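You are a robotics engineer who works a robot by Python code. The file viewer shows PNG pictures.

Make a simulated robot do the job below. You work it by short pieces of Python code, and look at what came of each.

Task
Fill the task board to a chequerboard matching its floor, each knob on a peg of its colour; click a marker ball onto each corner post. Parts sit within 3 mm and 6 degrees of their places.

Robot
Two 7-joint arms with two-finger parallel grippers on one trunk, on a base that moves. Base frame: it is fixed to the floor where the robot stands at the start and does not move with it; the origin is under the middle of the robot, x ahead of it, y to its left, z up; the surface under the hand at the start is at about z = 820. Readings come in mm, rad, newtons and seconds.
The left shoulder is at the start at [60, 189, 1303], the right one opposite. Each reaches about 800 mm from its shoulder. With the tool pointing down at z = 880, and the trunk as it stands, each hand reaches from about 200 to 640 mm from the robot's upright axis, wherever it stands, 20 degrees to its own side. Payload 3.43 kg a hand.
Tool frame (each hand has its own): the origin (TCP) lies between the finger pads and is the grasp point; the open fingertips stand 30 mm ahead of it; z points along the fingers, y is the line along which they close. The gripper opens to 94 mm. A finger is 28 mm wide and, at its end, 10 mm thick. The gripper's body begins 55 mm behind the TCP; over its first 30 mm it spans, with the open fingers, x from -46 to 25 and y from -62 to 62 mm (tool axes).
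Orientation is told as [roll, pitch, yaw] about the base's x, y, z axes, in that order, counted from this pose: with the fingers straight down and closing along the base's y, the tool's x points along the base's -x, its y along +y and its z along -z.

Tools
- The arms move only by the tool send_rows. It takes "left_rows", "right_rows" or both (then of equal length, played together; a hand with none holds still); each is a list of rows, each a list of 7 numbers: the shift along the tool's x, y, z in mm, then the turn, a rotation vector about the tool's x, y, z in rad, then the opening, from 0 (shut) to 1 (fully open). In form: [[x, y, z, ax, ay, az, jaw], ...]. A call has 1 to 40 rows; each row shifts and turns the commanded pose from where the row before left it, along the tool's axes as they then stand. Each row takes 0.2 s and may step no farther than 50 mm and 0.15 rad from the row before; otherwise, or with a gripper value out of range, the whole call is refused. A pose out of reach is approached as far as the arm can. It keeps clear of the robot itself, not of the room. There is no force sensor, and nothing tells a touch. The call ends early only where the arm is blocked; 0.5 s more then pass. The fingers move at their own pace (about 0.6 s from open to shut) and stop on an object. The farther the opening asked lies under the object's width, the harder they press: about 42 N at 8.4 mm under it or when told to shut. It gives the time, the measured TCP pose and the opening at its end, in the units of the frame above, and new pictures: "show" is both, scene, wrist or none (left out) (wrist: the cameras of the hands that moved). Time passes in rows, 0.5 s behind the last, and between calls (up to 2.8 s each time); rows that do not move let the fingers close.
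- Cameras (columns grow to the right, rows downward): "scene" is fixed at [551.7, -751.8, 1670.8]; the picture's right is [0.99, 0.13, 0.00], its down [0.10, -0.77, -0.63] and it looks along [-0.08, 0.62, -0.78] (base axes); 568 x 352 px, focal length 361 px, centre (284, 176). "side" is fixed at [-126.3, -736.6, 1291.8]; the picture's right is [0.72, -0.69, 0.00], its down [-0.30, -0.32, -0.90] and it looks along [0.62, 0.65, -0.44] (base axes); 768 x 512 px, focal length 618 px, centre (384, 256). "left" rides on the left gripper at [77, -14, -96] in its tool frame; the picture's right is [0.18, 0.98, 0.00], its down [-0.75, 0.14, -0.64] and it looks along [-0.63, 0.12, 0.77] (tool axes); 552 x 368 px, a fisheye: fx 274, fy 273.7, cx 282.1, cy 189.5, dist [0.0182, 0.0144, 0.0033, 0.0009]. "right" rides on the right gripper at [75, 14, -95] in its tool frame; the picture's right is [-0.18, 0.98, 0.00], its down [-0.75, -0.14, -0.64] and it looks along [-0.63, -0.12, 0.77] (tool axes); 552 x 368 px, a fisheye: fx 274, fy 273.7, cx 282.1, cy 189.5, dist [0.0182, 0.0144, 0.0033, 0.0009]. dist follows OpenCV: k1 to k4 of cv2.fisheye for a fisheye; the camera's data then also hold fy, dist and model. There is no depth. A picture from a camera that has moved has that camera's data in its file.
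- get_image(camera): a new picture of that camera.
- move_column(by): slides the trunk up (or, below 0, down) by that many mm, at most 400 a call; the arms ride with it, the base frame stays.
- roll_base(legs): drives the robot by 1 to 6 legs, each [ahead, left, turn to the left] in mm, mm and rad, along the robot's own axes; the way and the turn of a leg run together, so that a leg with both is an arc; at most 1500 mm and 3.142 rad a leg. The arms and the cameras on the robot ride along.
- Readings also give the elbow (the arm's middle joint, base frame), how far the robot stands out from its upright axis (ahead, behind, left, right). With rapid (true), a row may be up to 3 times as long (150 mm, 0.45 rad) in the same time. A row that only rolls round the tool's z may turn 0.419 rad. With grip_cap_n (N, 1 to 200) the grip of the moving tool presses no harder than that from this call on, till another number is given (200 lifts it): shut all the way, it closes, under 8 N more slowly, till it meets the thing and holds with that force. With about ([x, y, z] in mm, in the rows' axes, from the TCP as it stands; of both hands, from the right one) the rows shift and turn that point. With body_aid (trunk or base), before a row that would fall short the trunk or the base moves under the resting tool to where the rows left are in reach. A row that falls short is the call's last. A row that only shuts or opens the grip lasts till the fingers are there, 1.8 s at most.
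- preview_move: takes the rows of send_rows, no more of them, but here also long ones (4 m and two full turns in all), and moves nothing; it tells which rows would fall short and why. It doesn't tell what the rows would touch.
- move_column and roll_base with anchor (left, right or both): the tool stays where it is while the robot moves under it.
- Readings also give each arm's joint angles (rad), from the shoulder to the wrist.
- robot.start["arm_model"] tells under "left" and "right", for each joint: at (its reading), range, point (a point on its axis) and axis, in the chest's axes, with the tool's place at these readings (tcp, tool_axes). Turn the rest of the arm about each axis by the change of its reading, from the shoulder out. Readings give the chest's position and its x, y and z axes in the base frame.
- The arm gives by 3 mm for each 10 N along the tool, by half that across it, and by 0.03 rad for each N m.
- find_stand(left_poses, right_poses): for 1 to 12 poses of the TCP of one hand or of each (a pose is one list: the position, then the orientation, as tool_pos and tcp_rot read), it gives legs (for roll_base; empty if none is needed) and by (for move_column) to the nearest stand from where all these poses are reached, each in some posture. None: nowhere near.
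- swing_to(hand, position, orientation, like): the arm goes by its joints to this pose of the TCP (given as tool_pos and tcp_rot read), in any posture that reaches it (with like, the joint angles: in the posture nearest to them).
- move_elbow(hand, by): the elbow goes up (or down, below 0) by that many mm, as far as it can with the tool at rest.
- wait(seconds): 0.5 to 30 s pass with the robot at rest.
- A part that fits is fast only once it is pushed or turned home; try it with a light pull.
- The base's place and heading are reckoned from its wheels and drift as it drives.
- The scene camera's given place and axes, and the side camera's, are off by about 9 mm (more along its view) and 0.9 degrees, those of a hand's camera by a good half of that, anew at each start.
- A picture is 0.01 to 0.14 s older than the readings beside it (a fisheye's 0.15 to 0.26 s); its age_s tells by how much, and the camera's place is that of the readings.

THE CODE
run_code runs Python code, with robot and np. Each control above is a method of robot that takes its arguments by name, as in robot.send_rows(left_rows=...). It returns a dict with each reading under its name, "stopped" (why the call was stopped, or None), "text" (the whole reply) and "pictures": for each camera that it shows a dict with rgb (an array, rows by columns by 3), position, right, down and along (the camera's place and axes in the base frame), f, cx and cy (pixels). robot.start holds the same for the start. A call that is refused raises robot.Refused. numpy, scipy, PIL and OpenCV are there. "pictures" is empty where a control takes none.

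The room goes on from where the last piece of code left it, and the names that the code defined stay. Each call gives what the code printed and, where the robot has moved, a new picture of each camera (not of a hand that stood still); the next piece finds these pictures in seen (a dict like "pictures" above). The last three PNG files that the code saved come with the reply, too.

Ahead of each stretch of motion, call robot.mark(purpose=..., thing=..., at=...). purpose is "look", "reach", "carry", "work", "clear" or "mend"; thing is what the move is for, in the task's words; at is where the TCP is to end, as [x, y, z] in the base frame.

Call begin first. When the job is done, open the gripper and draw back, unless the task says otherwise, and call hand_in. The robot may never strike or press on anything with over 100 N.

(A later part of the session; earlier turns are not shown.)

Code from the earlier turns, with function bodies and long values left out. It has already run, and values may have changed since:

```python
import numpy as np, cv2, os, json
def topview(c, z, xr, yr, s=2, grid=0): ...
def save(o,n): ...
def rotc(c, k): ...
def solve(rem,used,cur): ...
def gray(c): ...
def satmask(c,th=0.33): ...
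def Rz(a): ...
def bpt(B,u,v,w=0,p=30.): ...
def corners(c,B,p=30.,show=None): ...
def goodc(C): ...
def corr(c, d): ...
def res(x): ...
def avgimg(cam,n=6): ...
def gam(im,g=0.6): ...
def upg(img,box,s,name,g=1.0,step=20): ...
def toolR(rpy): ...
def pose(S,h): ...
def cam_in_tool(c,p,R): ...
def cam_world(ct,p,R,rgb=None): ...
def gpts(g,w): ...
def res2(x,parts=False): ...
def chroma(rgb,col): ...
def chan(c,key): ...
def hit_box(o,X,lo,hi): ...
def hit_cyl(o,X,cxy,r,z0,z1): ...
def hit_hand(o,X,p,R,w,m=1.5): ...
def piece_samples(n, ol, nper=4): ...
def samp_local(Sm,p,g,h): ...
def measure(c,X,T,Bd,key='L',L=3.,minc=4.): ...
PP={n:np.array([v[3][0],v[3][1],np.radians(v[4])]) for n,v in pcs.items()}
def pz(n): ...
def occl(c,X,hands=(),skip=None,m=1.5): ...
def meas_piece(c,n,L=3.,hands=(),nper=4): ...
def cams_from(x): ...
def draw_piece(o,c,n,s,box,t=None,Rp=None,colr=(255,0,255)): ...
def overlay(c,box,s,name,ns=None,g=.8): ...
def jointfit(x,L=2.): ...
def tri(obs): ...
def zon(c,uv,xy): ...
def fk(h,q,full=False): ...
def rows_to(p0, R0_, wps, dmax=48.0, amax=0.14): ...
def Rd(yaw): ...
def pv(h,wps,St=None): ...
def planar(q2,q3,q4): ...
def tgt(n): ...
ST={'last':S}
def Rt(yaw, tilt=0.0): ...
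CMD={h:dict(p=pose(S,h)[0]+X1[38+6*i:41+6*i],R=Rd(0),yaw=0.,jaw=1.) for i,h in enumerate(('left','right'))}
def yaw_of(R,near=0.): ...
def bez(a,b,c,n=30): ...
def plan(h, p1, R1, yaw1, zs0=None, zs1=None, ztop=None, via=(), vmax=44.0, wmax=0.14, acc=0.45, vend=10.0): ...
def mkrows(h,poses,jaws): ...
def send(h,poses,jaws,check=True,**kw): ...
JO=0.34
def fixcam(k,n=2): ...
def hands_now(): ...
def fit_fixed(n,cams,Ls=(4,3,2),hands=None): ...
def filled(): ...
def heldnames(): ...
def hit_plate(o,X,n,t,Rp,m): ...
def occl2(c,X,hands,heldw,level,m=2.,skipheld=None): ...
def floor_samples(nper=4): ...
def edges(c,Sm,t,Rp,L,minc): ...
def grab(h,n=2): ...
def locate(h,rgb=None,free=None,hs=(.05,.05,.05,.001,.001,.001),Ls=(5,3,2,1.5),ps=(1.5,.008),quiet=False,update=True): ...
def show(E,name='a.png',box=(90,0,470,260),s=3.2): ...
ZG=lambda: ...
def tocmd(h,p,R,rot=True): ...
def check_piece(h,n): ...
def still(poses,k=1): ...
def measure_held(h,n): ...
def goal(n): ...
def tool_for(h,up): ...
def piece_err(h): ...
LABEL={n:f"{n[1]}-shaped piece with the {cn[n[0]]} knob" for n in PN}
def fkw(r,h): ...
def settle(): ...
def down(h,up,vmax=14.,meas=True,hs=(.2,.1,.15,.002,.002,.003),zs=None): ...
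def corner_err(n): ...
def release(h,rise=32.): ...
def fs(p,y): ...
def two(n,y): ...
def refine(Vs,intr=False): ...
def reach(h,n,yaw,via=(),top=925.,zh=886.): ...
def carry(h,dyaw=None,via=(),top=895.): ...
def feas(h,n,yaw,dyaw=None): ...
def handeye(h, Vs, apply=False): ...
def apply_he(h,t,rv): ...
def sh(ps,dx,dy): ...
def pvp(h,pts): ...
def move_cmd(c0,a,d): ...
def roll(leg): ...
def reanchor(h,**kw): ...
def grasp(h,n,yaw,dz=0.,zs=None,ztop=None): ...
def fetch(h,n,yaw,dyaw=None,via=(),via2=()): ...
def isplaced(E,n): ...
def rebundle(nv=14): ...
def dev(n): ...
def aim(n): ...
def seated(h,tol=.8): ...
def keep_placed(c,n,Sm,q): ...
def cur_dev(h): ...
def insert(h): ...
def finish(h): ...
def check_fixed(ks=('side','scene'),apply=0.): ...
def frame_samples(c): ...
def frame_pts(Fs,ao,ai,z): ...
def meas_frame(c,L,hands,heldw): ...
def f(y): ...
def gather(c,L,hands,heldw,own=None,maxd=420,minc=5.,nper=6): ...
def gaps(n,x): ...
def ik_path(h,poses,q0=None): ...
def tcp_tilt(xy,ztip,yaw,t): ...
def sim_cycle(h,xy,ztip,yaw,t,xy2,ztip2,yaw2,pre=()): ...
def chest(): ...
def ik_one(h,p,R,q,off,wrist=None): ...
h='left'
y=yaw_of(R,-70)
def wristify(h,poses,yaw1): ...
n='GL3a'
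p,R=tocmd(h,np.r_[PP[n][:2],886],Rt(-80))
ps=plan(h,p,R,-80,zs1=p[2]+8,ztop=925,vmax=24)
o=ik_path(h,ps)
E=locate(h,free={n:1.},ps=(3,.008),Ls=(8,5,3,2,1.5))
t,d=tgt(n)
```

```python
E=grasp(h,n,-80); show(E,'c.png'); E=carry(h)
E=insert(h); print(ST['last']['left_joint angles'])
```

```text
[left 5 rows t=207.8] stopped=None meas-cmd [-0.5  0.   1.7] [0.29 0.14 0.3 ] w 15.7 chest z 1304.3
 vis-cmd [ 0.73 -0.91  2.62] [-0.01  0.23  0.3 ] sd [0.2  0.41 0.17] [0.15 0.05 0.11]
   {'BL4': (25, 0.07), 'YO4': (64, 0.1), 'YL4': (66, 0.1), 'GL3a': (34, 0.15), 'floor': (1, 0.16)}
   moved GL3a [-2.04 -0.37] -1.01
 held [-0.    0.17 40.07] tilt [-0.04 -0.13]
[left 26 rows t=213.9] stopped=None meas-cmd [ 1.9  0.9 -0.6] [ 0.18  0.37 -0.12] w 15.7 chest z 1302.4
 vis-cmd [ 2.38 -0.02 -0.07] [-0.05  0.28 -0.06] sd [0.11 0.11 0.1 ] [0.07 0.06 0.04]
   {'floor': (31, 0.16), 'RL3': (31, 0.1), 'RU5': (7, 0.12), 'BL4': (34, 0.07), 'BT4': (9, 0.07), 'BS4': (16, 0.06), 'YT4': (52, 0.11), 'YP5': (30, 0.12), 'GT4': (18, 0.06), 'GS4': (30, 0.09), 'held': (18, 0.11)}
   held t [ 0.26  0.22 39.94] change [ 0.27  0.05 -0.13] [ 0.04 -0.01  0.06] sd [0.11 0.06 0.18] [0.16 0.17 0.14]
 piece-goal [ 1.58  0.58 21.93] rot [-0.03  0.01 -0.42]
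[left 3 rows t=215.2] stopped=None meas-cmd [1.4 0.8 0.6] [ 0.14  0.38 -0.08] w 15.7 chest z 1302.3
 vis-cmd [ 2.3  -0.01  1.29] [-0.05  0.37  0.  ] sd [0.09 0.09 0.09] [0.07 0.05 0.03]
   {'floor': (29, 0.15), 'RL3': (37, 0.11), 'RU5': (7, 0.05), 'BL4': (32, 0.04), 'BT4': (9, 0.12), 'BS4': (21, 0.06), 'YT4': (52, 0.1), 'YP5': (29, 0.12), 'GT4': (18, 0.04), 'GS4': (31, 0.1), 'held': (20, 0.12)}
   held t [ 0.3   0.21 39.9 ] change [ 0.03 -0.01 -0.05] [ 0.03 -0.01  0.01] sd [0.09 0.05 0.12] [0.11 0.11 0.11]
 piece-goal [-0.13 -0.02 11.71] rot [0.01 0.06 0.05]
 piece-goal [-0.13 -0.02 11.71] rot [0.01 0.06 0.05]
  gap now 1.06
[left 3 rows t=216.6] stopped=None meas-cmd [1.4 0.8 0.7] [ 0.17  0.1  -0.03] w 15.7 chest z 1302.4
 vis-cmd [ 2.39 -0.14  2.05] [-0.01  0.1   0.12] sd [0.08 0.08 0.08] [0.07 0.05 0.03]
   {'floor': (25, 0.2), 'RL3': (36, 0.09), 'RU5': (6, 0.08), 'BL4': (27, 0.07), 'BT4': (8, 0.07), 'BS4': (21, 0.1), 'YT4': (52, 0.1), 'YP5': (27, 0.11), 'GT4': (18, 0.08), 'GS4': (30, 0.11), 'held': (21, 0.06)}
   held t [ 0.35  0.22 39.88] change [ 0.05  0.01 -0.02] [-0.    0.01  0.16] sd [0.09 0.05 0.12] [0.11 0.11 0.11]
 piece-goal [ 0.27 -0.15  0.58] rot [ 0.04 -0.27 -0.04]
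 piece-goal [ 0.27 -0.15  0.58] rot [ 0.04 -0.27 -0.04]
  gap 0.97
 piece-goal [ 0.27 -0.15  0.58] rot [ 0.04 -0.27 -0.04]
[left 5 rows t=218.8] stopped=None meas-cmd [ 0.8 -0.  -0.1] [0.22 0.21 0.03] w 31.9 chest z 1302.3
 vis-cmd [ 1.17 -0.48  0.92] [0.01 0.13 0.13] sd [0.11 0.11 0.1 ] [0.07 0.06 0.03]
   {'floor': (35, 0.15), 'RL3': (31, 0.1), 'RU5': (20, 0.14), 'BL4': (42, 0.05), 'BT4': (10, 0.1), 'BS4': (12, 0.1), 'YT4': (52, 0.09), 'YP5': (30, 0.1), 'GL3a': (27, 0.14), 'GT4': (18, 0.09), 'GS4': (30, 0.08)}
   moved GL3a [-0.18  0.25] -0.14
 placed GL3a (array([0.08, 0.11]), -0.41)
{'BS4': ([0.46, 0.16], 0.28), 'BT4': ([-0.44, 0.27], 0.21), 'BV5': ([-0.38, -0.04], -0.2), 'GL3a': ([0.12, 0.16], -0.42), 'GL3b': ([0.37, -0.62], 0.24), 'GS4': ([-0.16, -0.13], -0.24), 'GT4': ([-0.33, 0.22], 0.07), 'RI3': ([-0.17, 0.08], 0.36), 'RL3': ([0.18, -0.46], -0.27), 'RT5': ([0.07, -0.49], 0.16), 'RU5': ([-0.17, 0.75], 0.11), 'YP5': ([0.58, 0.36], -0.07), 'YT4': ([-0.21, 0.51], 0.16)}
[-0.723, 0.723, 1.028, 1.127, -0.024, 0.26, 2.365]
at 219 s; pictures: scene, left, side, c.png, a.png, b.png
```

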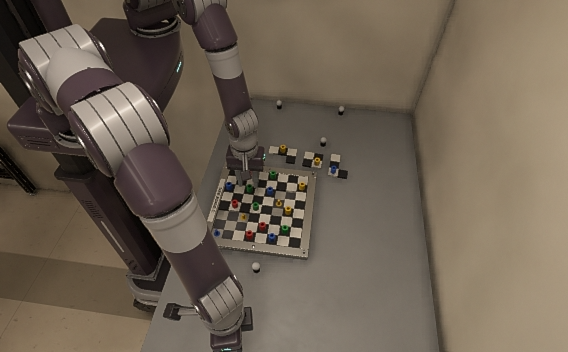

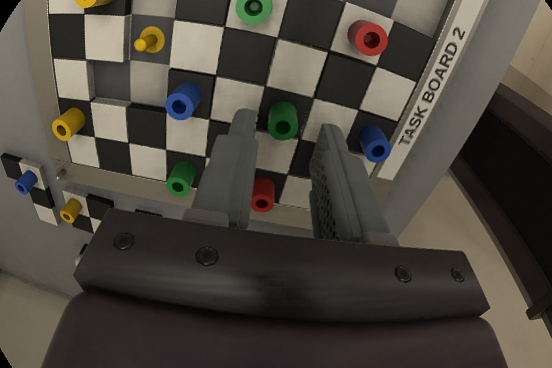

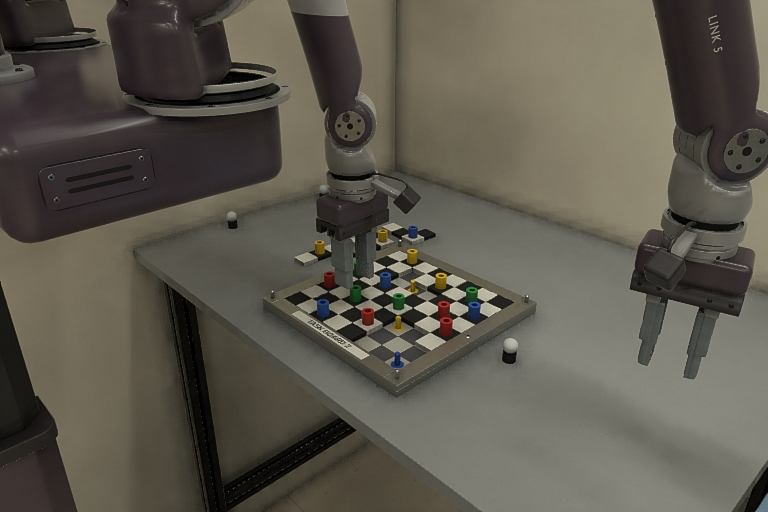

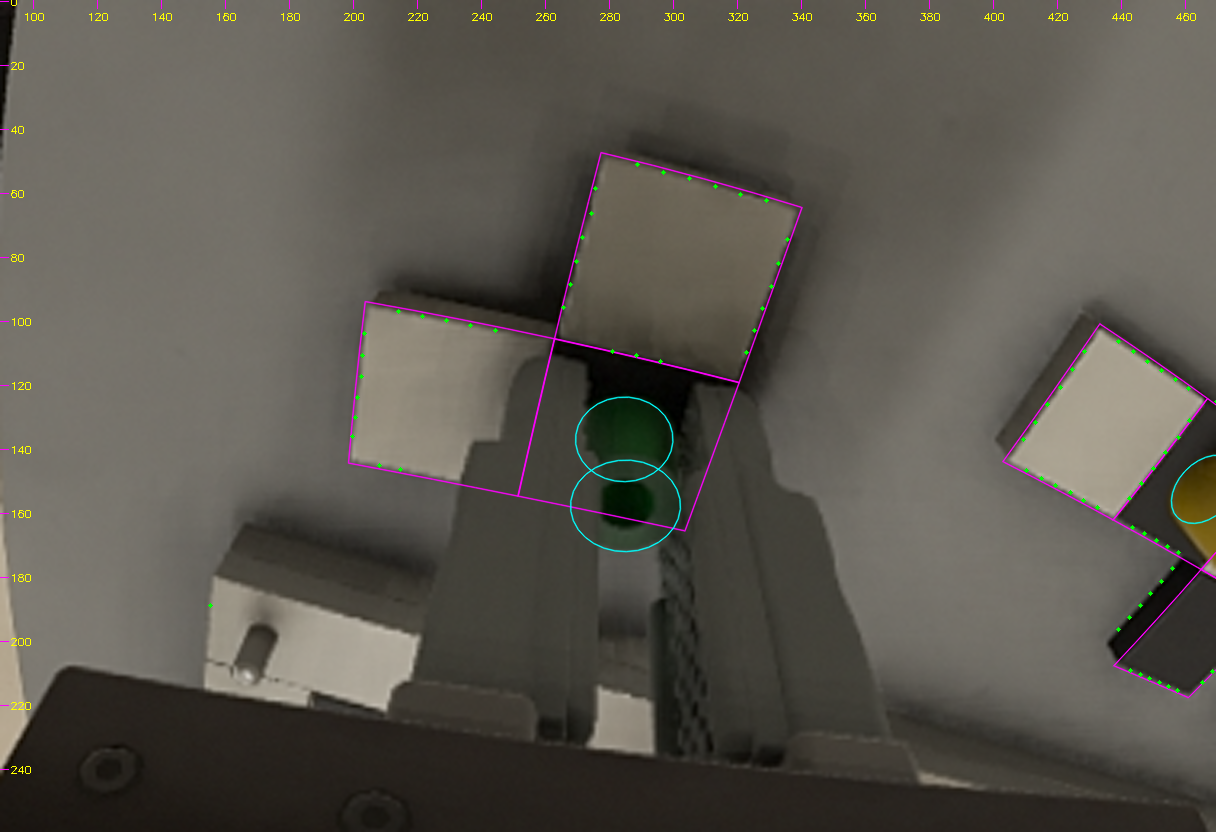

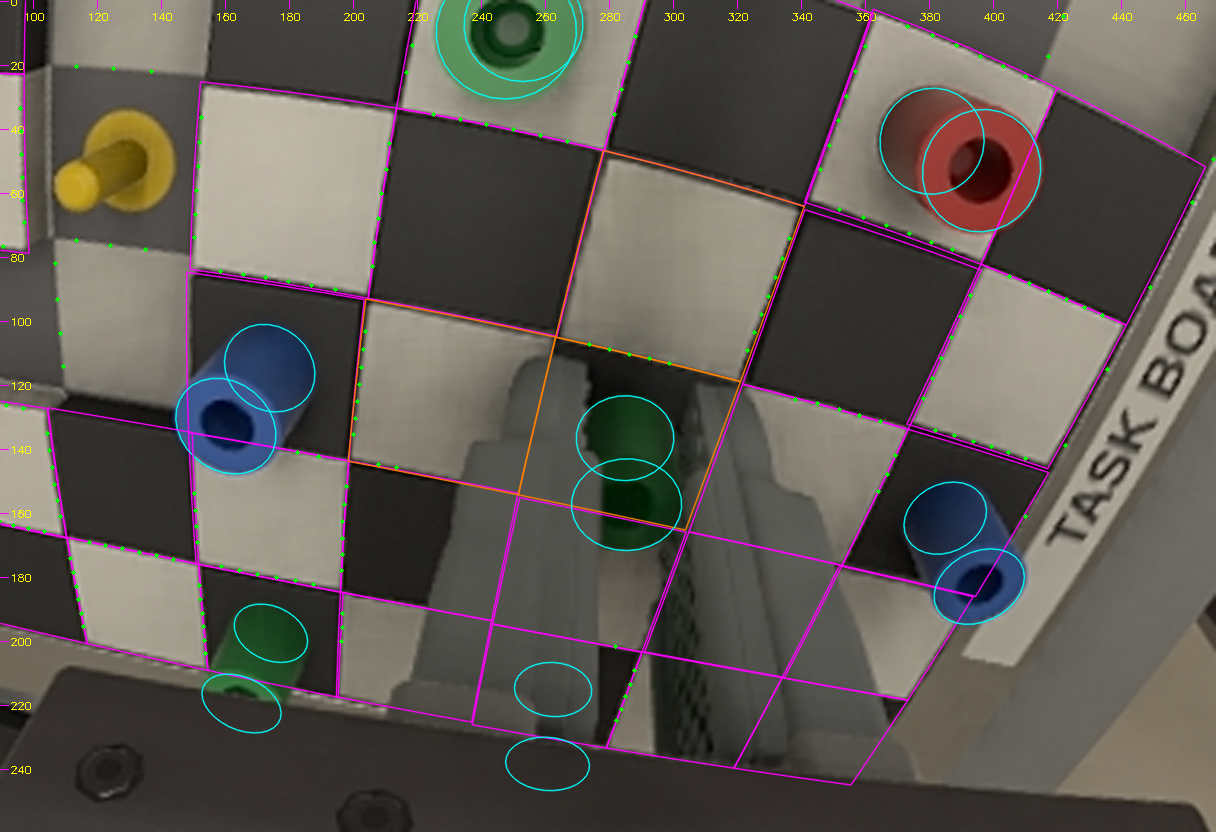

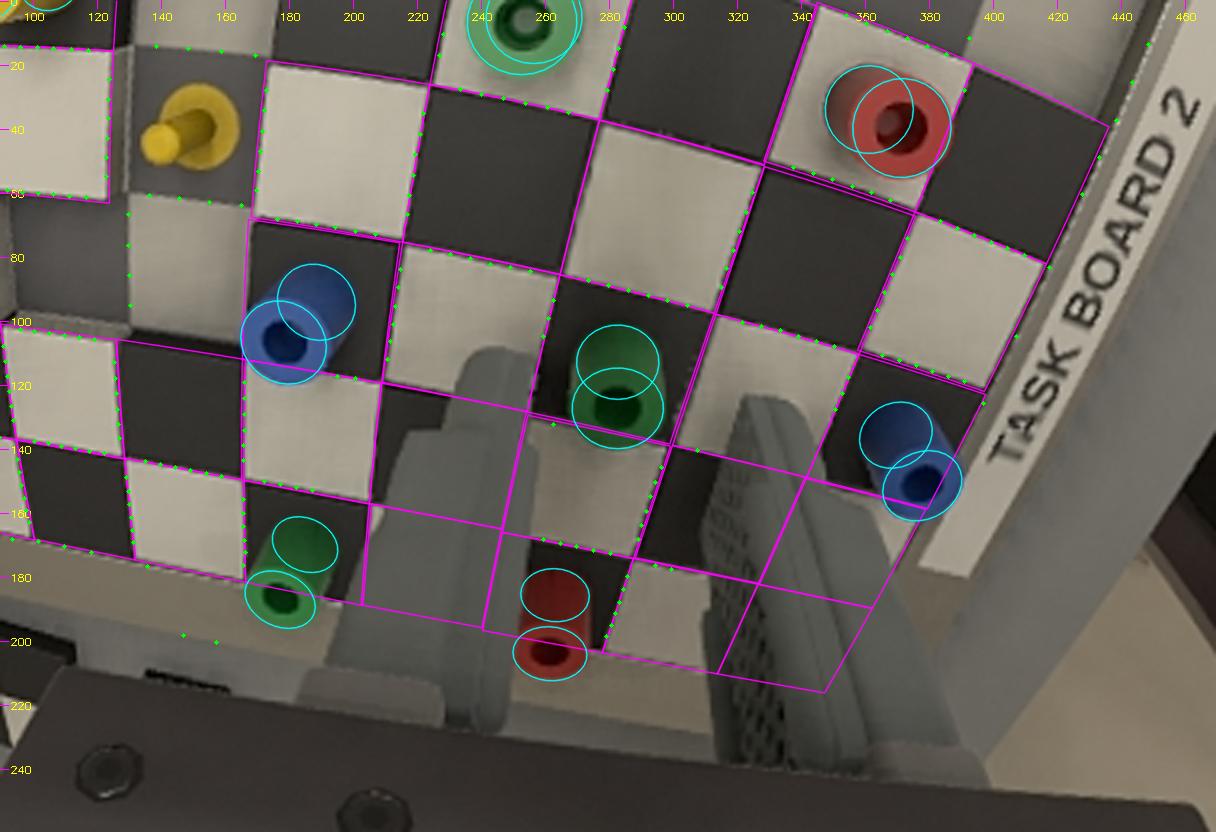

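```python
aim('YL4')
E=fetch('left','YL4',22)
E=insert('left')
```

```text
aim YL4 [0.07 0.05] 0.02 least gap 0.63
YL4 22 every row is in reach
[left 12 rows t=222.0] stopped=None meas-cmd [2.1 1.  0.1] [-0.01  0.19  0.24] w 31.9 chest z 1302.1
 vis-cmd [ 0.   -0.73  1.96] [0.18 0.11 0.55] sd [0.31 0.25 0.25] [0.12 0.17 0.1 ]
   {'floor': (13, 0.08), 'BS4': (5, 0.04), 'YO4': (16, 0.07), 'YL4': (47, 0.15), 'YT4': (45, 0.11), 'GT4': (16, 0.12)}
   moved YL4 [-0.07 -0.01] 0.09
 knob in tool [-1.01 -0.37 67.24]
[left 5 rows t=224.1] stopped=None meas-cmd [0.5 0.5 0.6] [0.37 0.25 0.27] w 14.7 chest z 1302.2
 vis-cmd [-0.3  -0.84  1.48] [ 0.57 -0.01  0.62] sd [0.29 0.22 0.2 ] [0.13 0.17 0.12]
   {'YO4': (14, 0.05), 'YL4': (35, 0.13), 'YT4': (31, 0.09), 'GT4': (15, 0.1), 'floor': (10, 0.12)}
   moved YL4 [-0.    0.19] 0.17
 held [-0.21 -0.06 39.52] tilt [-0.26  0.32]
[left 16 rows t=228.3] stopped=None meas-cmd [ 1.7  0.3 -1.1] [0.15 0.33 0.34] w 14.7 chest z 1300.6
 vis-cmd [ 2.51  0.25 -0.71] [0.01 0.37 0.44] sd [0.08 0.09 0.06] [0.05 0.04 0.02]
   {'floor': (71, 0.15), 'RT5': (39, 0.17), 'RL3': (28, 0.08), 'RI3': (23, 0.15), 'BL4': (47, 0.07), 'BT4': (10, 0.06), 'BV5': (12, 0.03), 'BS4': (4, 0.08), 'YT4': (26, 0.1), 'YP5': (38, 0.17), 'GL3a': (10, 0.07), 'GS4': (13, 0.11), 'held': (18, 0.08)}
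   held t [-0.04  0.08 39.4 ] change [ 0.18  0.14 -0.12] [ 0.01 -0.04  0.01] sd [0.13 0.06 0.18] [0.15 0.16 0.12]
 piece-goal [ 2.49  0.49 22.44] rot [-0.52  0.38 -0.19]
[left 3 rows t=229.6] stopped=None meas-cmd [1.4 0.8 0.7] [0.25 0.29 0.15] w 14.7 chest z 1301.2
 vis-cmd [ 2.92 -0.11  0.03] [0.06 0.3  0.25] sd [0.07 0.08 0.06] [0.05 0.04 0.02]
   {'floor': (63, 0.13), 'RT5': (42, 0.17), 'RL3': (27, 0.06), 'RI3': (23, 0.21), 'BL4': (44, 0.07), 'BT4': (8, 0.08), 'BV5': (12, 0.03), 'YT4': (23, 0.08), 'YP5': (35, 0.1), 'GL3a': (9, 0.05), 'GS4': (15, 0.15), 'held': (21, 0.07)}
   held t [ 0.03  0.04 39.34] change [ 0.06 -0.04 -0.06] [ 0.01 -0.03  0.06] sd [0.09 0.05 0.12] [0.11 0.11 0.09]
 piece-goal [ 0.52 -0.37 11.11] rot [ 0.07 -0.07 -0.26]
 piece-goal [ 0.52 -0.37 11.11] rot [ 0.07 -0.07 -0.26]
  gap now 0.16
[left 3 rows t=231.0] stopped=None meas-cmd [ 1.6  0.8 -0.2] [ 0.14  0.21 -0.05] w 14.7 chest z 1301.3
 vis-cmd [2.69 0.07 0.57] [0.   0.21 0.  ] sd [0.06 0.07 0.05] [0.05 0.04 0.02]
   {'floor': (56, 0.14), 'RT5': (42, 0.19), 'RL3': (20, 0.07), 'RI3': (24, 0.22), 'BL4': (36, 0.09), 'BT4': (6, 0.03), 'BV5': (12, 0.11), 'YT4': (25, 0.08), 'YP5': (33, 0.12), 'GL3a': (9, 0.07), 'GS4': (13, 0.1), 'held': (10, 0.06)}
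   held t [ 0.03  0.07 39.32] change [ 0.01  0.03 -0.02] [ 0.   -0.01 -0.04] sd [0.1  0.07 0.14] [0.11 0.11 0.13]
 piece-goal [-0.2   0.13  0.36] rot [-0.04 -0.09 -0.2 ]
 piece-goal [-0.2   0.13  0.36] rot [-0.04 -0.09 -0.2 ]
  gap 0.48
 piece-goal [-0.2   0.13  0.36] rot [-0.04 -0.09 -0.2 ]
[left 5 rows t=233.1] stopped=None meas-cmd [ 0.4  0.  -1.7] [ 0.03  0.17 -0.05] w 31.8 chest z 1301.2
 vis-cmd [ 1.73  0.2  -1.2 ] [ 0.1   0.26 -0.  ] sd [0.08 0.09 0.06] [0.05 0.05 0.02]
   {'floor': (74, 0.12), 'RT5': (35, 0.16), 'RL3': (28, 0.05), 'RI3': (24, 0.19), 'BL4': (52, 0.08), 'BV5': (9, 0.07), 'BS4': (20, 0.05), 'YO4': (10, 0.09), 'YL4': (20, 0.05), 'YT4': (21, 0.17), 'YP5': (40, 0.15), 'GS4': (18, 0.11)}
   moved YL4 [0.26 0.34] -0.01
 placed YL4 (array([0.12, 0.52]), -0.19)
{'BS4': ([0.43, 0.16], 0.28), 'BT4': ([-0.45, 0.25], 0.25), 'BV5': ([-0.37, -0.14], -0.19), 'GL3a': ([0.1, 0.17], -0.44), 'GL3b': ([0.34, -0.67], 0.22), 'GS4': ([-0.21, -0.12], -0.25), 'GT4': ([-0.38, 0.26], -0.03), 'RI3': ([-0.21, 0.06], 0.33), 'RL3': ([0.14, -0.46], -0.28), 'RT5': ([0.1, -0.56], 0.14), 'RU5': ([-0.18, 0.74], 0.11), 'YL4': ([0.2, 0.52], -0.2), 'YP5': ([0.54, 0.38], -0.23), 'YT4': ([-0.16, 0.46], 0.14)}
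at 234 s; pictures: scene, left, side, c.png, a.png, b.png
```

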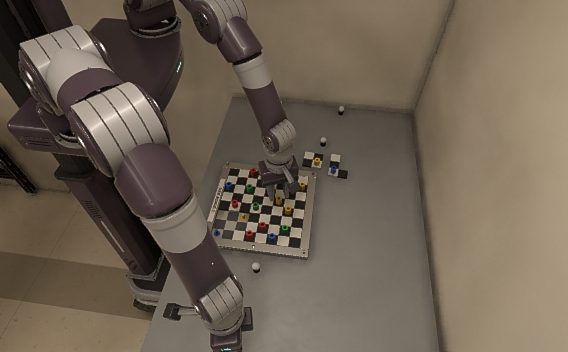

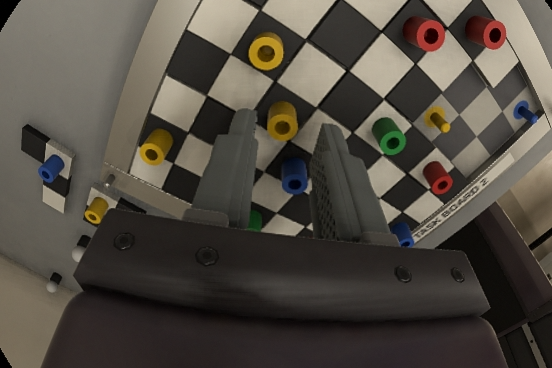

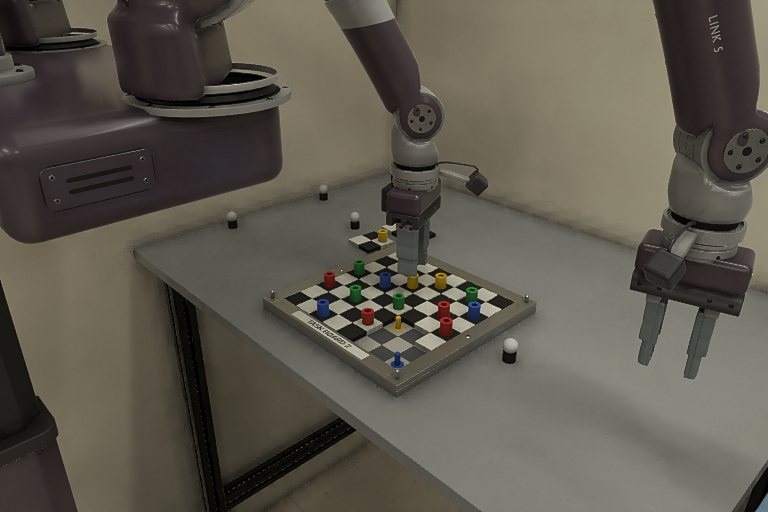

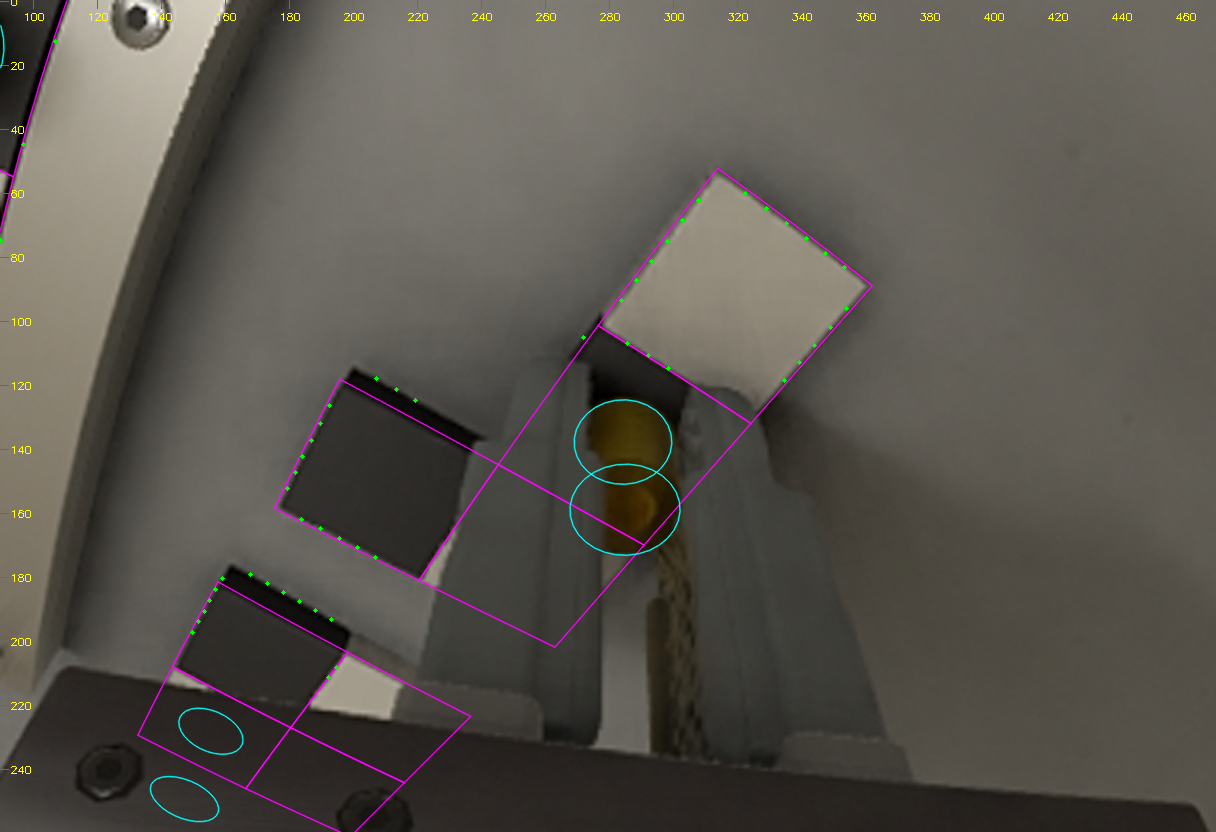

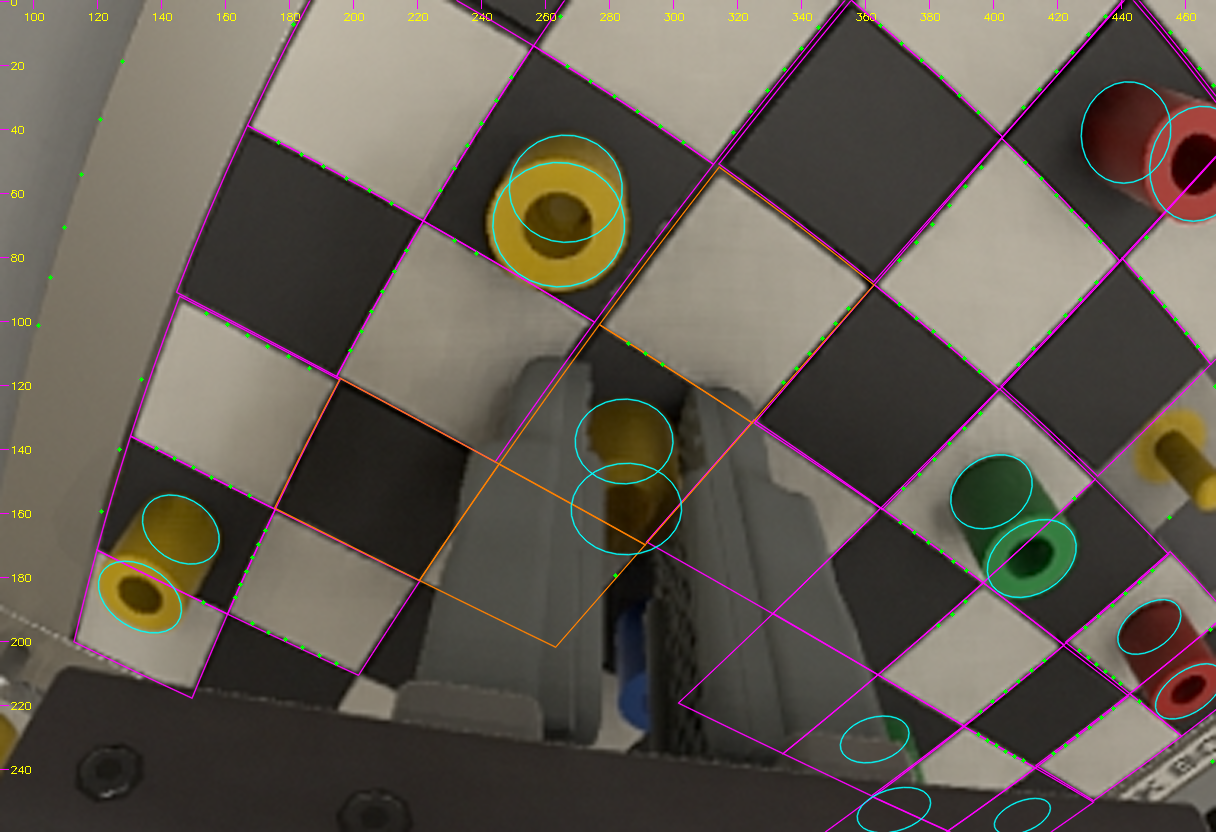

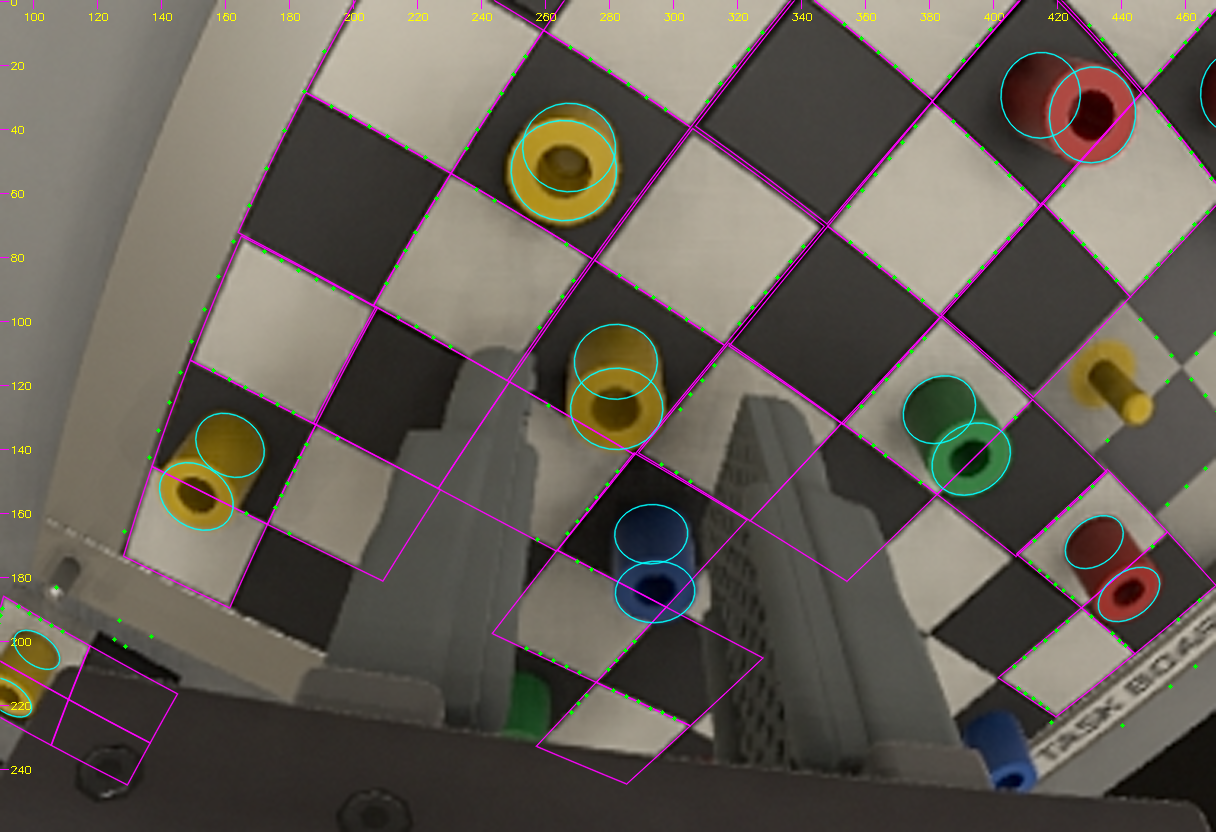

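```python
aim('BL4')
E=fetch('left','BL4',12)
E=insert('left')
```

```text
aim BL4 [-0.   -0.03] 0.01 least gap 0.74
BL4 12 every row is in reach
[left 16 rows t=237.3] stopped=None meas-cmd [-0.1  1.  -0.6] [ 0.13  0.15 -0.08] w 31.8 chest z 1301.2
 vis-cmd [0.08 0.12 0.2 ] [0.06 0.3  0.24] sd [0.23 0.28 0.34] [0.23 0.18 0.19]
   {'BL4': (36, 0.08), 'YO4': (60, 0.07), 'floor': (3, 0.05)}
   moved BL4 [0.12 0.27] -0.08
 knob in tool [-1.86  0.01 67.59]
[left 5 rows t=239.9] stopped=None meas-cmd [ 1.1  1.3 -0.8] [0.18 0.33 0.27] w 15.1 chest z 1300.4
 vis-cmd [ 0.54 -0.19  0.93] [0.17 0.37 0.53] sd [0.19 0.22 0.44] [0.22 0.22 0.18]
   {'BL4': (24, 0.06), 'YO4': (58, 0.07), 'floor': (3, 0.05)}
   moved BL4 [-0.52 -0.4 ] 0.08
 held [ 0.95  0.03 40.73] tilt [0.05 0.12]
[left 14 rows t=243.6] stopped=None meas-cmd [-0.7  0.7 -0.2] [ 0.02  0.28 -0.16] w 15.1 chest z 1306.2
 vis-cmd [0.26 0.06 2.12] [-0.    0.27 -0.06] sd [0.25 0.15 0.33] [0.12 0.22 0.05]
   {'floor': (25, 0.15), 'RL3': (21, 0.12), 'RU5': (26, 0.1), 'BT4': (24, 0.08), 'held': (10, 0.09)}
   held t [ 1.   -0.02 40.68] change [ 0.06 -0.05 -0.05] [-0.1   0.02  0.18] sd [0.28 0.12 0.21] [0.14 0.17 0.19]
 piece-goal [-0.26  0.07 25.74] rot [-0.08 -0.05 -0.77]
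[left 4 rows t=245.3] stopped=None meas-cmd [ 0.6 -1.   0.4] [ 0.03  0.31 -0.19] w 15.0 chest z 1306.2
 vis-cmd [ 0.8  -0.07  1.39] [-0.09  0.25 -0.08] sd [0.35 0.44 0.56] [0.14 0.21 0.1 ]
   {'floor': (11, 0.11), 'RL3': (24, 0.07), 'RU5': (12, 0.07), 'BT4': (16, 0.09), 'held': (10, 0.23)}
   held t [ 1.03 -0.04 40.66] change [ 0.02 -0.02 -0.02] [-0.05  0.01  0.13] sd [0.19 0.09 0.12] [0.1  0.11 0.17]
 piece-goal [ 0.54 -0.22  9.59] rot [-0.04  0.01 -0.15]
 piece-goal [ 0.54 -0.22  9.59] rot [-0.04  0.01 -0.15]
  gap now 0.38
[left 3 rows t=246.5] stopped=None meas-cmd [0.  0.7 1.1] [ 0.25 -0.14  0.18] w 15.0 chest z 1305.1
 vis-cmd [ 1.15 -0.16  2.1 ] [0.07 0.1  0.19] sd [0.36 0.47 0.59] [0.15 0.23 0.11]
   {'floor': (11, 0.15), 'RL3': (25, 0.08), 'RU5': (5, 0.07), 'BT4': (11, 0.11), 'held': (7, 0.14)}
   held t [ 1.02 -0.03 40.66] change [-0.01  0.01 -0.  ] [0.   0.01 0.03] sd [0.19 0.09 0.12] [0.1  0.11 0.17]
 piece-goal [0.46 0.03 0.51] rot [ 0.15 -0.14  0.24]
 piece-goal [0.46 0.03 0.51] rot [ 0.15 -0.14  0.24]
  gap 0.65
 piece-goal [0.46 0.03 0.51] rot [ 0.15 -0.14  0.24]
[left 5 rows t=248.8] stopped=None meas-cmd [ 0.3 -0.4  0.7] [ 0.3  -0.13  0.18] w 31.7 chest z 1306.3
 vis-cmd [ 1.63 -0.35  0.91] [ 0.27 -0.14  0.27] sd [0.21 0.16 0.38] [0.11 0.16 0.06]
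   {'floor': (22, 0.14), 'RT5': (21, 0.07), 'RL3': (18, 0.07), 'RU5': (28, 0.09), 'BL4': (8, 0.05), 'BT4': (15, 0.06)}
   moved BL4 [0.03 0.19] -0.11
 placed BL4 (array([0.49, 0.18]), 0.13)
{'BL4': ([0.48, 0.17], 0.1), 'BS4': ([0.43, 0.15], 0.27), 'BT4': ([-0.43, 0.23], 0.28), 'BV5': ([-0.36, -0.16], -0.18), 'GL3a': ([0.1, 0.16], -0.45), 'GL3b': ([0.32, -0.67], 0.25), 'GS4': ([-0.22, -0.13], -0.25), 'GT4': ([-0.38, 0.27], -0.07), 'RI3': ([-0.23, 0.05], 0.3), 'RL3': ([0.14, -0.46], -0.29), 'RT5': ([0.12, -0.58], 0.16), 'RU5': ([-0.17, 0.73], 0.11), 'YL4': ([0.2, 0.49], -0.2), 'YP5': ([0.5, 0.36], -0.29), 'YT4': ([-0.16, 0.45], 0.14)}
at 249 s; pictures: scene, left, side, c.png, a.png, b.png
```

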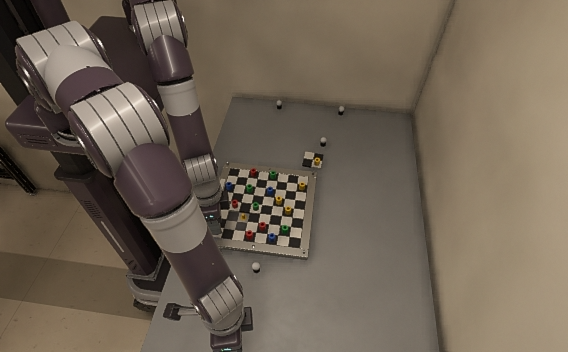

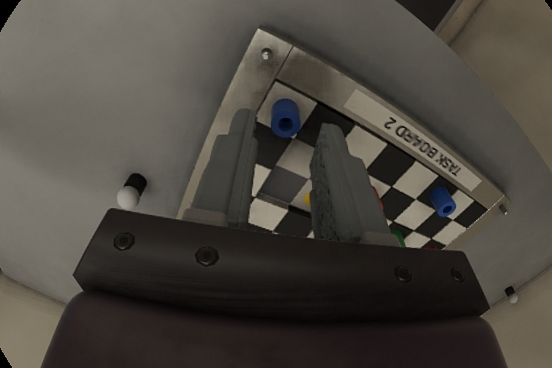

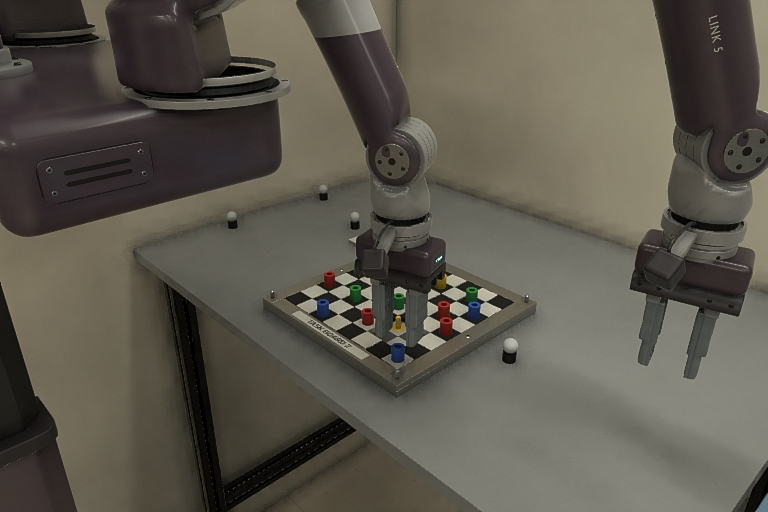

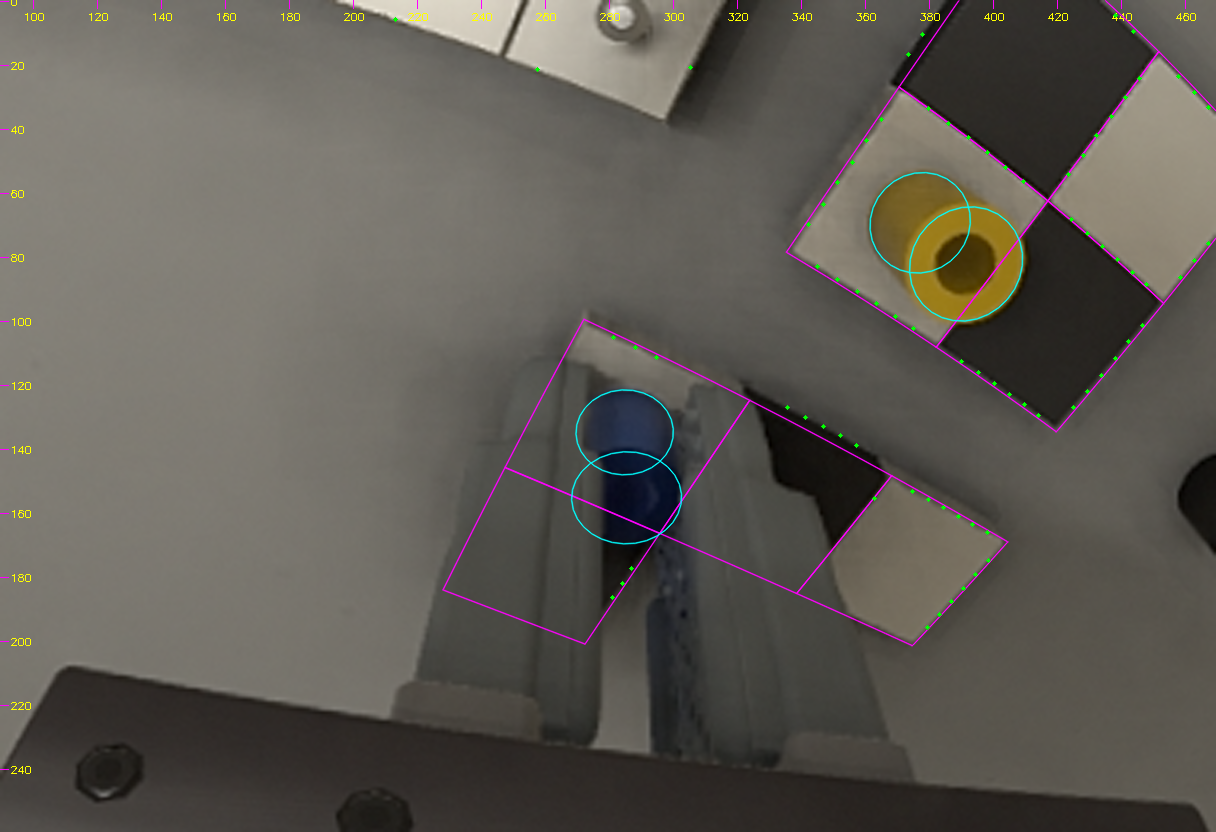

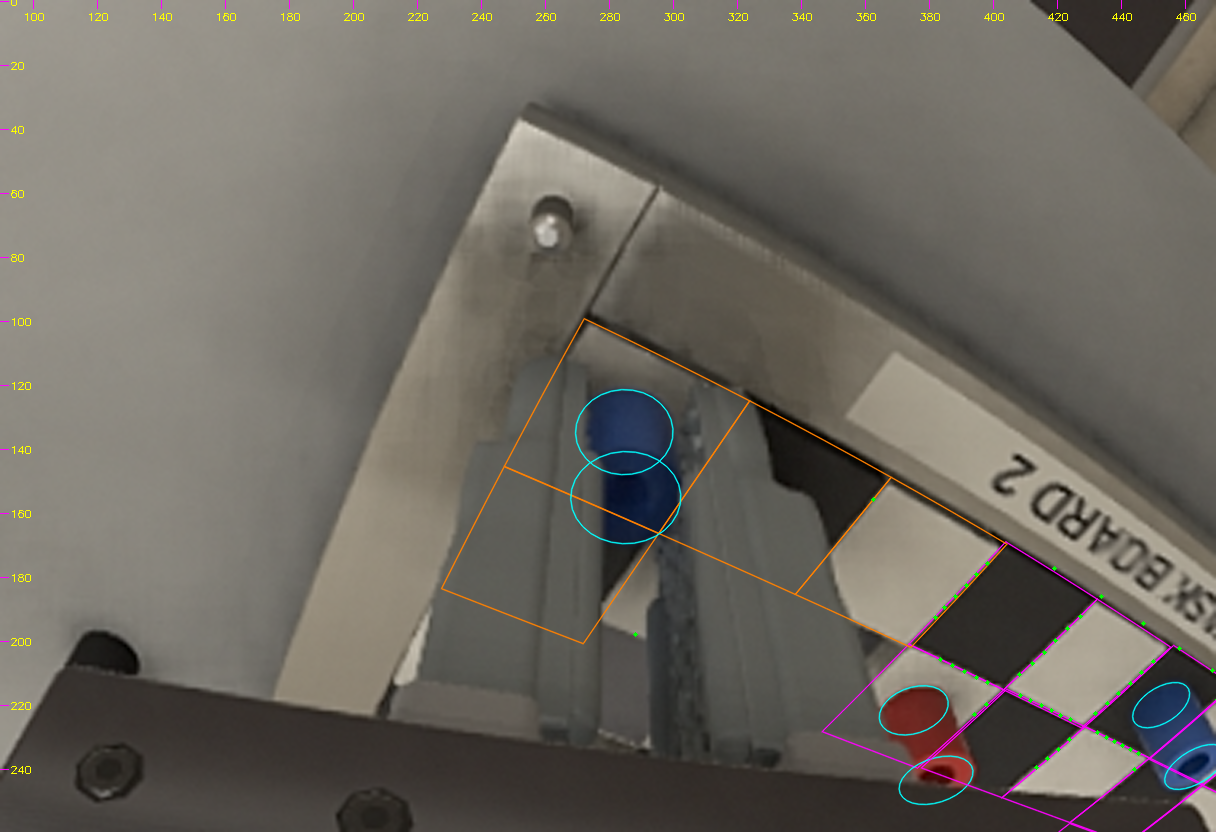

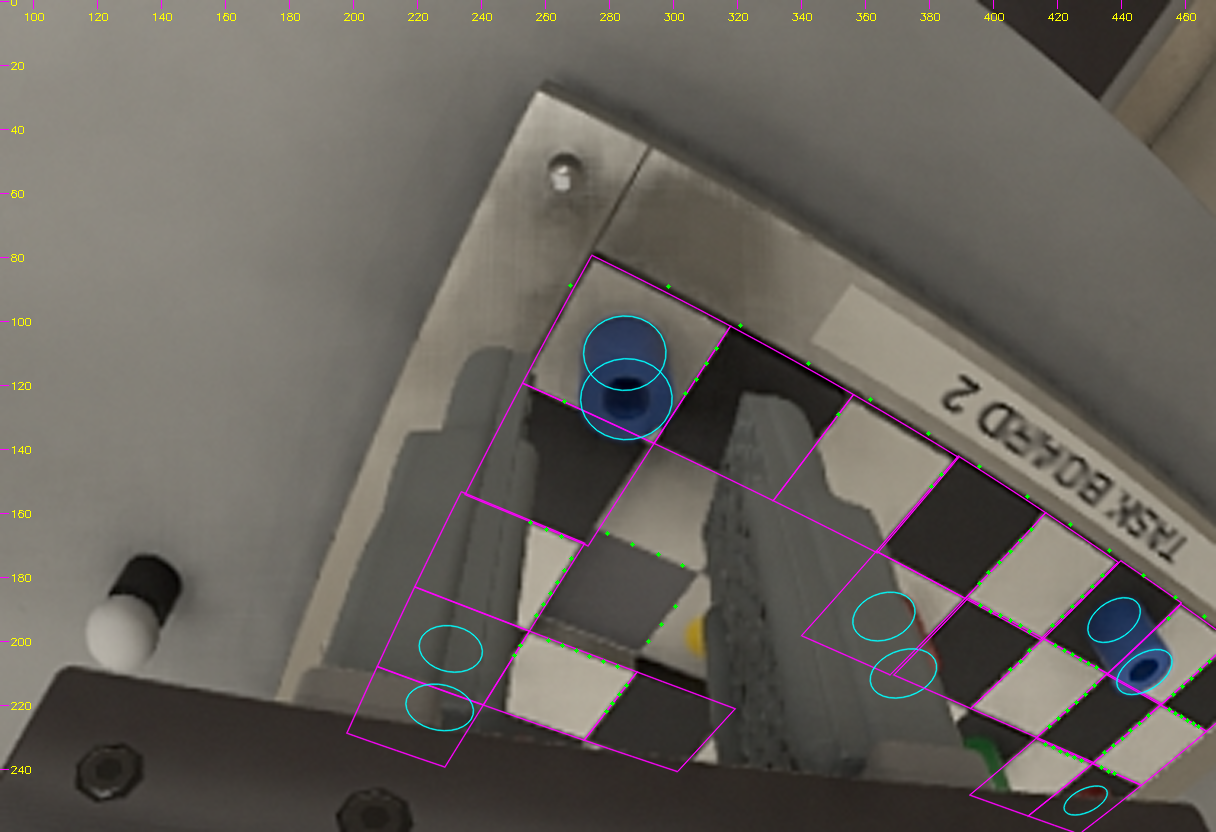

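```python
aim('YO4')
E=fetch('left','YO4',-20)
E=insert('left')
```

```text
aim YO4 [ 0.05 -0.02] 0.19 least gap 0.63
YO4 -20 every row is in reach
[left 12 rows t=252.2] stopped=None meas-cmd [ 0.6 -0.7  0.6] [ 0.29  0.1  -0.13] w 31.7 chest z 1306.4
 vis-cmd [-0.45 -2.33  1.02] [ 0.36  0.28 -0.14] sd [0.23 0.15 0.21] [0.06 0.15 0.06]
   {'YO4': (56, 0.13), 'YL4': (17, 0.15), 'YT4': (37, 0.16), 'YP5': (43, 0.14), 'GT4': (10, 0.03), 'floor': (23, 0.2)}
   moved YO4 [0.54 0.18] -0.02
 knob in tool [-2.2  3.  66.3]
[left 5 rows t=254.2] stopped=None meas-cmd [-0.2  0.9  1. ] [ 0.05  0.27 -0.02] w 14.8 chest z 1306.4
 vis-cmd [-0.23  0.06  2.25] [0.29 0.22 0.01] sd [0.19 0.15 0.18] [0.06 0.15 0.07]
   {'YO4': (41, 0.11), 'YL4': (7, 0.06), 'YT4': (37, 0.2), 'YP5': (15, 0.04), 'GT4': (10, 0.04), 'floor': (18, 0.12)}
   moved YO4 [0.56 2.46] 2.19
 held [-0.24  0.22 41.23] tilt [-0.08 -0.05]
[left 16 rows t=258.4] stopped=None meas-cmd [ 0.5  1.3 -0.3] [0.21 0.24 0.21] w 14.8 chest z 1301.8
 vis-cmd [0.48 1.24 1.2 ] [0.03 0.25 0.24] sd [0.12 0.12 0.09] [0.09 0.06 0.04]
   {'RT5': (46, 0.09), 'RL3': (5, 0.15), 'RI3': (22, 0.12), 'BL4': (19, 0.28), 'BV5': (32, 0.06), 'YL4': (24, 0.09), 'YP5': (43, 0.11), 'GS4': (7, 0.05), 'GL3b': (4, 0.09), 'held': (33, 0.14), 'floor': (22, 0.22)}
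   held t [-0.12  0.22 41.17] change [ 0.12 -0.01 -0.06] [ 0.12  0.01 -0.11] sd [0.08 0.08 0.17] [0.16 0.16 0.12]
 piece-goal [ 0.67  0.88 23.51] rot [-0.31 -0.09  0.34]
[left 3 rows t=259.7] stopped=None meas-cmd [0.3 1.3 0.5] [ 0.08  0.33 -0.02] w 14.8 chest z 1301.8
 vis-cmd [1.04 0.6  1.71] [0.03 0.4  0.1 ] sd [0.1  0.1  0.08] [0.08 0.06 0.04]
   {'RT5': (40, 0.13), 'RL3': (5, 0.09), 'RI3': (22, 0.12), 'BL4': (23, 0.2), 'BV5': (31, 0.07), 'YL4': (24, 0.06), 'YP5': (36, 0.08), 'GS4': (5, 0.06), 'held': (38, 0.14), 'floor': (23, 0.22)}
   held t [-0.1   0.19 41.13] change [ 0.01 -0.02 -0.04] [ 0.06  0.01 -0.04] sd [0.07 0.06 0.11] [0.11 0.11 0.09]
 piece-goal [ 0.47 -0.66 10.84] rot [-0.02  0.1  -0.1 ]
 piece-goal [ 0.47 -0.66 10.84] rot [-0.02  0.1  -0.1 ]
  gap now 0.15
[left 3 rows t=261.1] stopped=None meas-cmd [0.7 0.5 1.1] [-0.08  0.36 -0.07] w 14.8 chest z 1301.8
 vis-cmd [1.14 0.21 2.44] [-0.18  0.34 -0.02] sd [0.09 0.09 0.07] [0.08 0.05 0.04]
   {'RT5': (41, 0.14), 'RL3': (6, 0.13), 'RI3': (21, 0.12), 'BL4': (23, 0.22), 'BV5': (30, 0.09), 'YL4': (18, 0.06), 'YP5': (33, 0.08), 'held': (25, 0.13), 'floor': (24, 0.21)}
   held t [-0.1   0.24 41.17] change [0.   0.05 0.04] [ 0.05 -0.03 -0.06] sd [0.07 0.07 0.13] [0.11 0.11 0.11]
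 piece-goal [ 0.1  -0.53  0.49] rot [-0.2  -0.13 -0.06]
 piece-goal [ 0.1  -0.53  0.49] rot [-0.2  -0.13 -0.06]
  gap 0.25
 piece-goal [ 0.1  -0.53  0.49] rot [-0.2  -0.13 -0.06]
[left 5 rows t=263.2] stopped=None meas-cmd [3.6 0.3 0.9] [-0.05  0.47 -0.07] w 31.9 chest z 1301.8
 vis-cmd [ 2.95 -0.09  1.58] [-0.16  0.4   0.01] sd [0.12 0.13 0.1 ] [0.09 0.06 0.04]
   {'RT5': (48, 0.12), 'RI3': (11, 0.11), 'BL4': (22, 0.15), 'BV5': (32, 0.08), 'YO4': (36, 0.15), 'YL4': (16, 0.1), 'YP5': (44, 0.09), 'GL3a': (27, 0.14), 'GS4': (8, 0.1), 'GL3b': (5, 0.08), 'floor': (23, 0.2)}
   moved YO4 [0.1  0.06] -0.06
 placed YO4 (array([ 0.25, -0.49]), 0.08)
{'BL4': ([0.31, -0.0], -0.09), 'BS4': ([0.44, 0.14], 0.29), 'BT4': ([-0.44, 0.2], 0.3), 'BV5': ([-0.36, -0.09], -0.23), 'GL3a': ([0.19, 0.16], -0.61), 'GL3b': ([0.33, -0.62], 0.25), 'GS4': ([-0.22, -0.12], -0.29), 'GT4': ([-0.4, 0.25], -0.03), 'RI3': ([-0.27, 0.07], 0.15), 'RL3': ([0.1, -0.48], -0.3), 'RT5': ([0.09, -0.61], 0.2), 'RU5': ([-0.17, 0.7], 0.12), 'YL4': ([0.19, 0.52], -0.12), 'YO4': ([0.27, -0.51], 0.07), 'YP5': ([0.5, 0.41], -0.4), 'YT4': ([-0.16, 0.4], 0.18)}
at 264 s; pictures: scene, left, side, c.png, a.png, b.png
```

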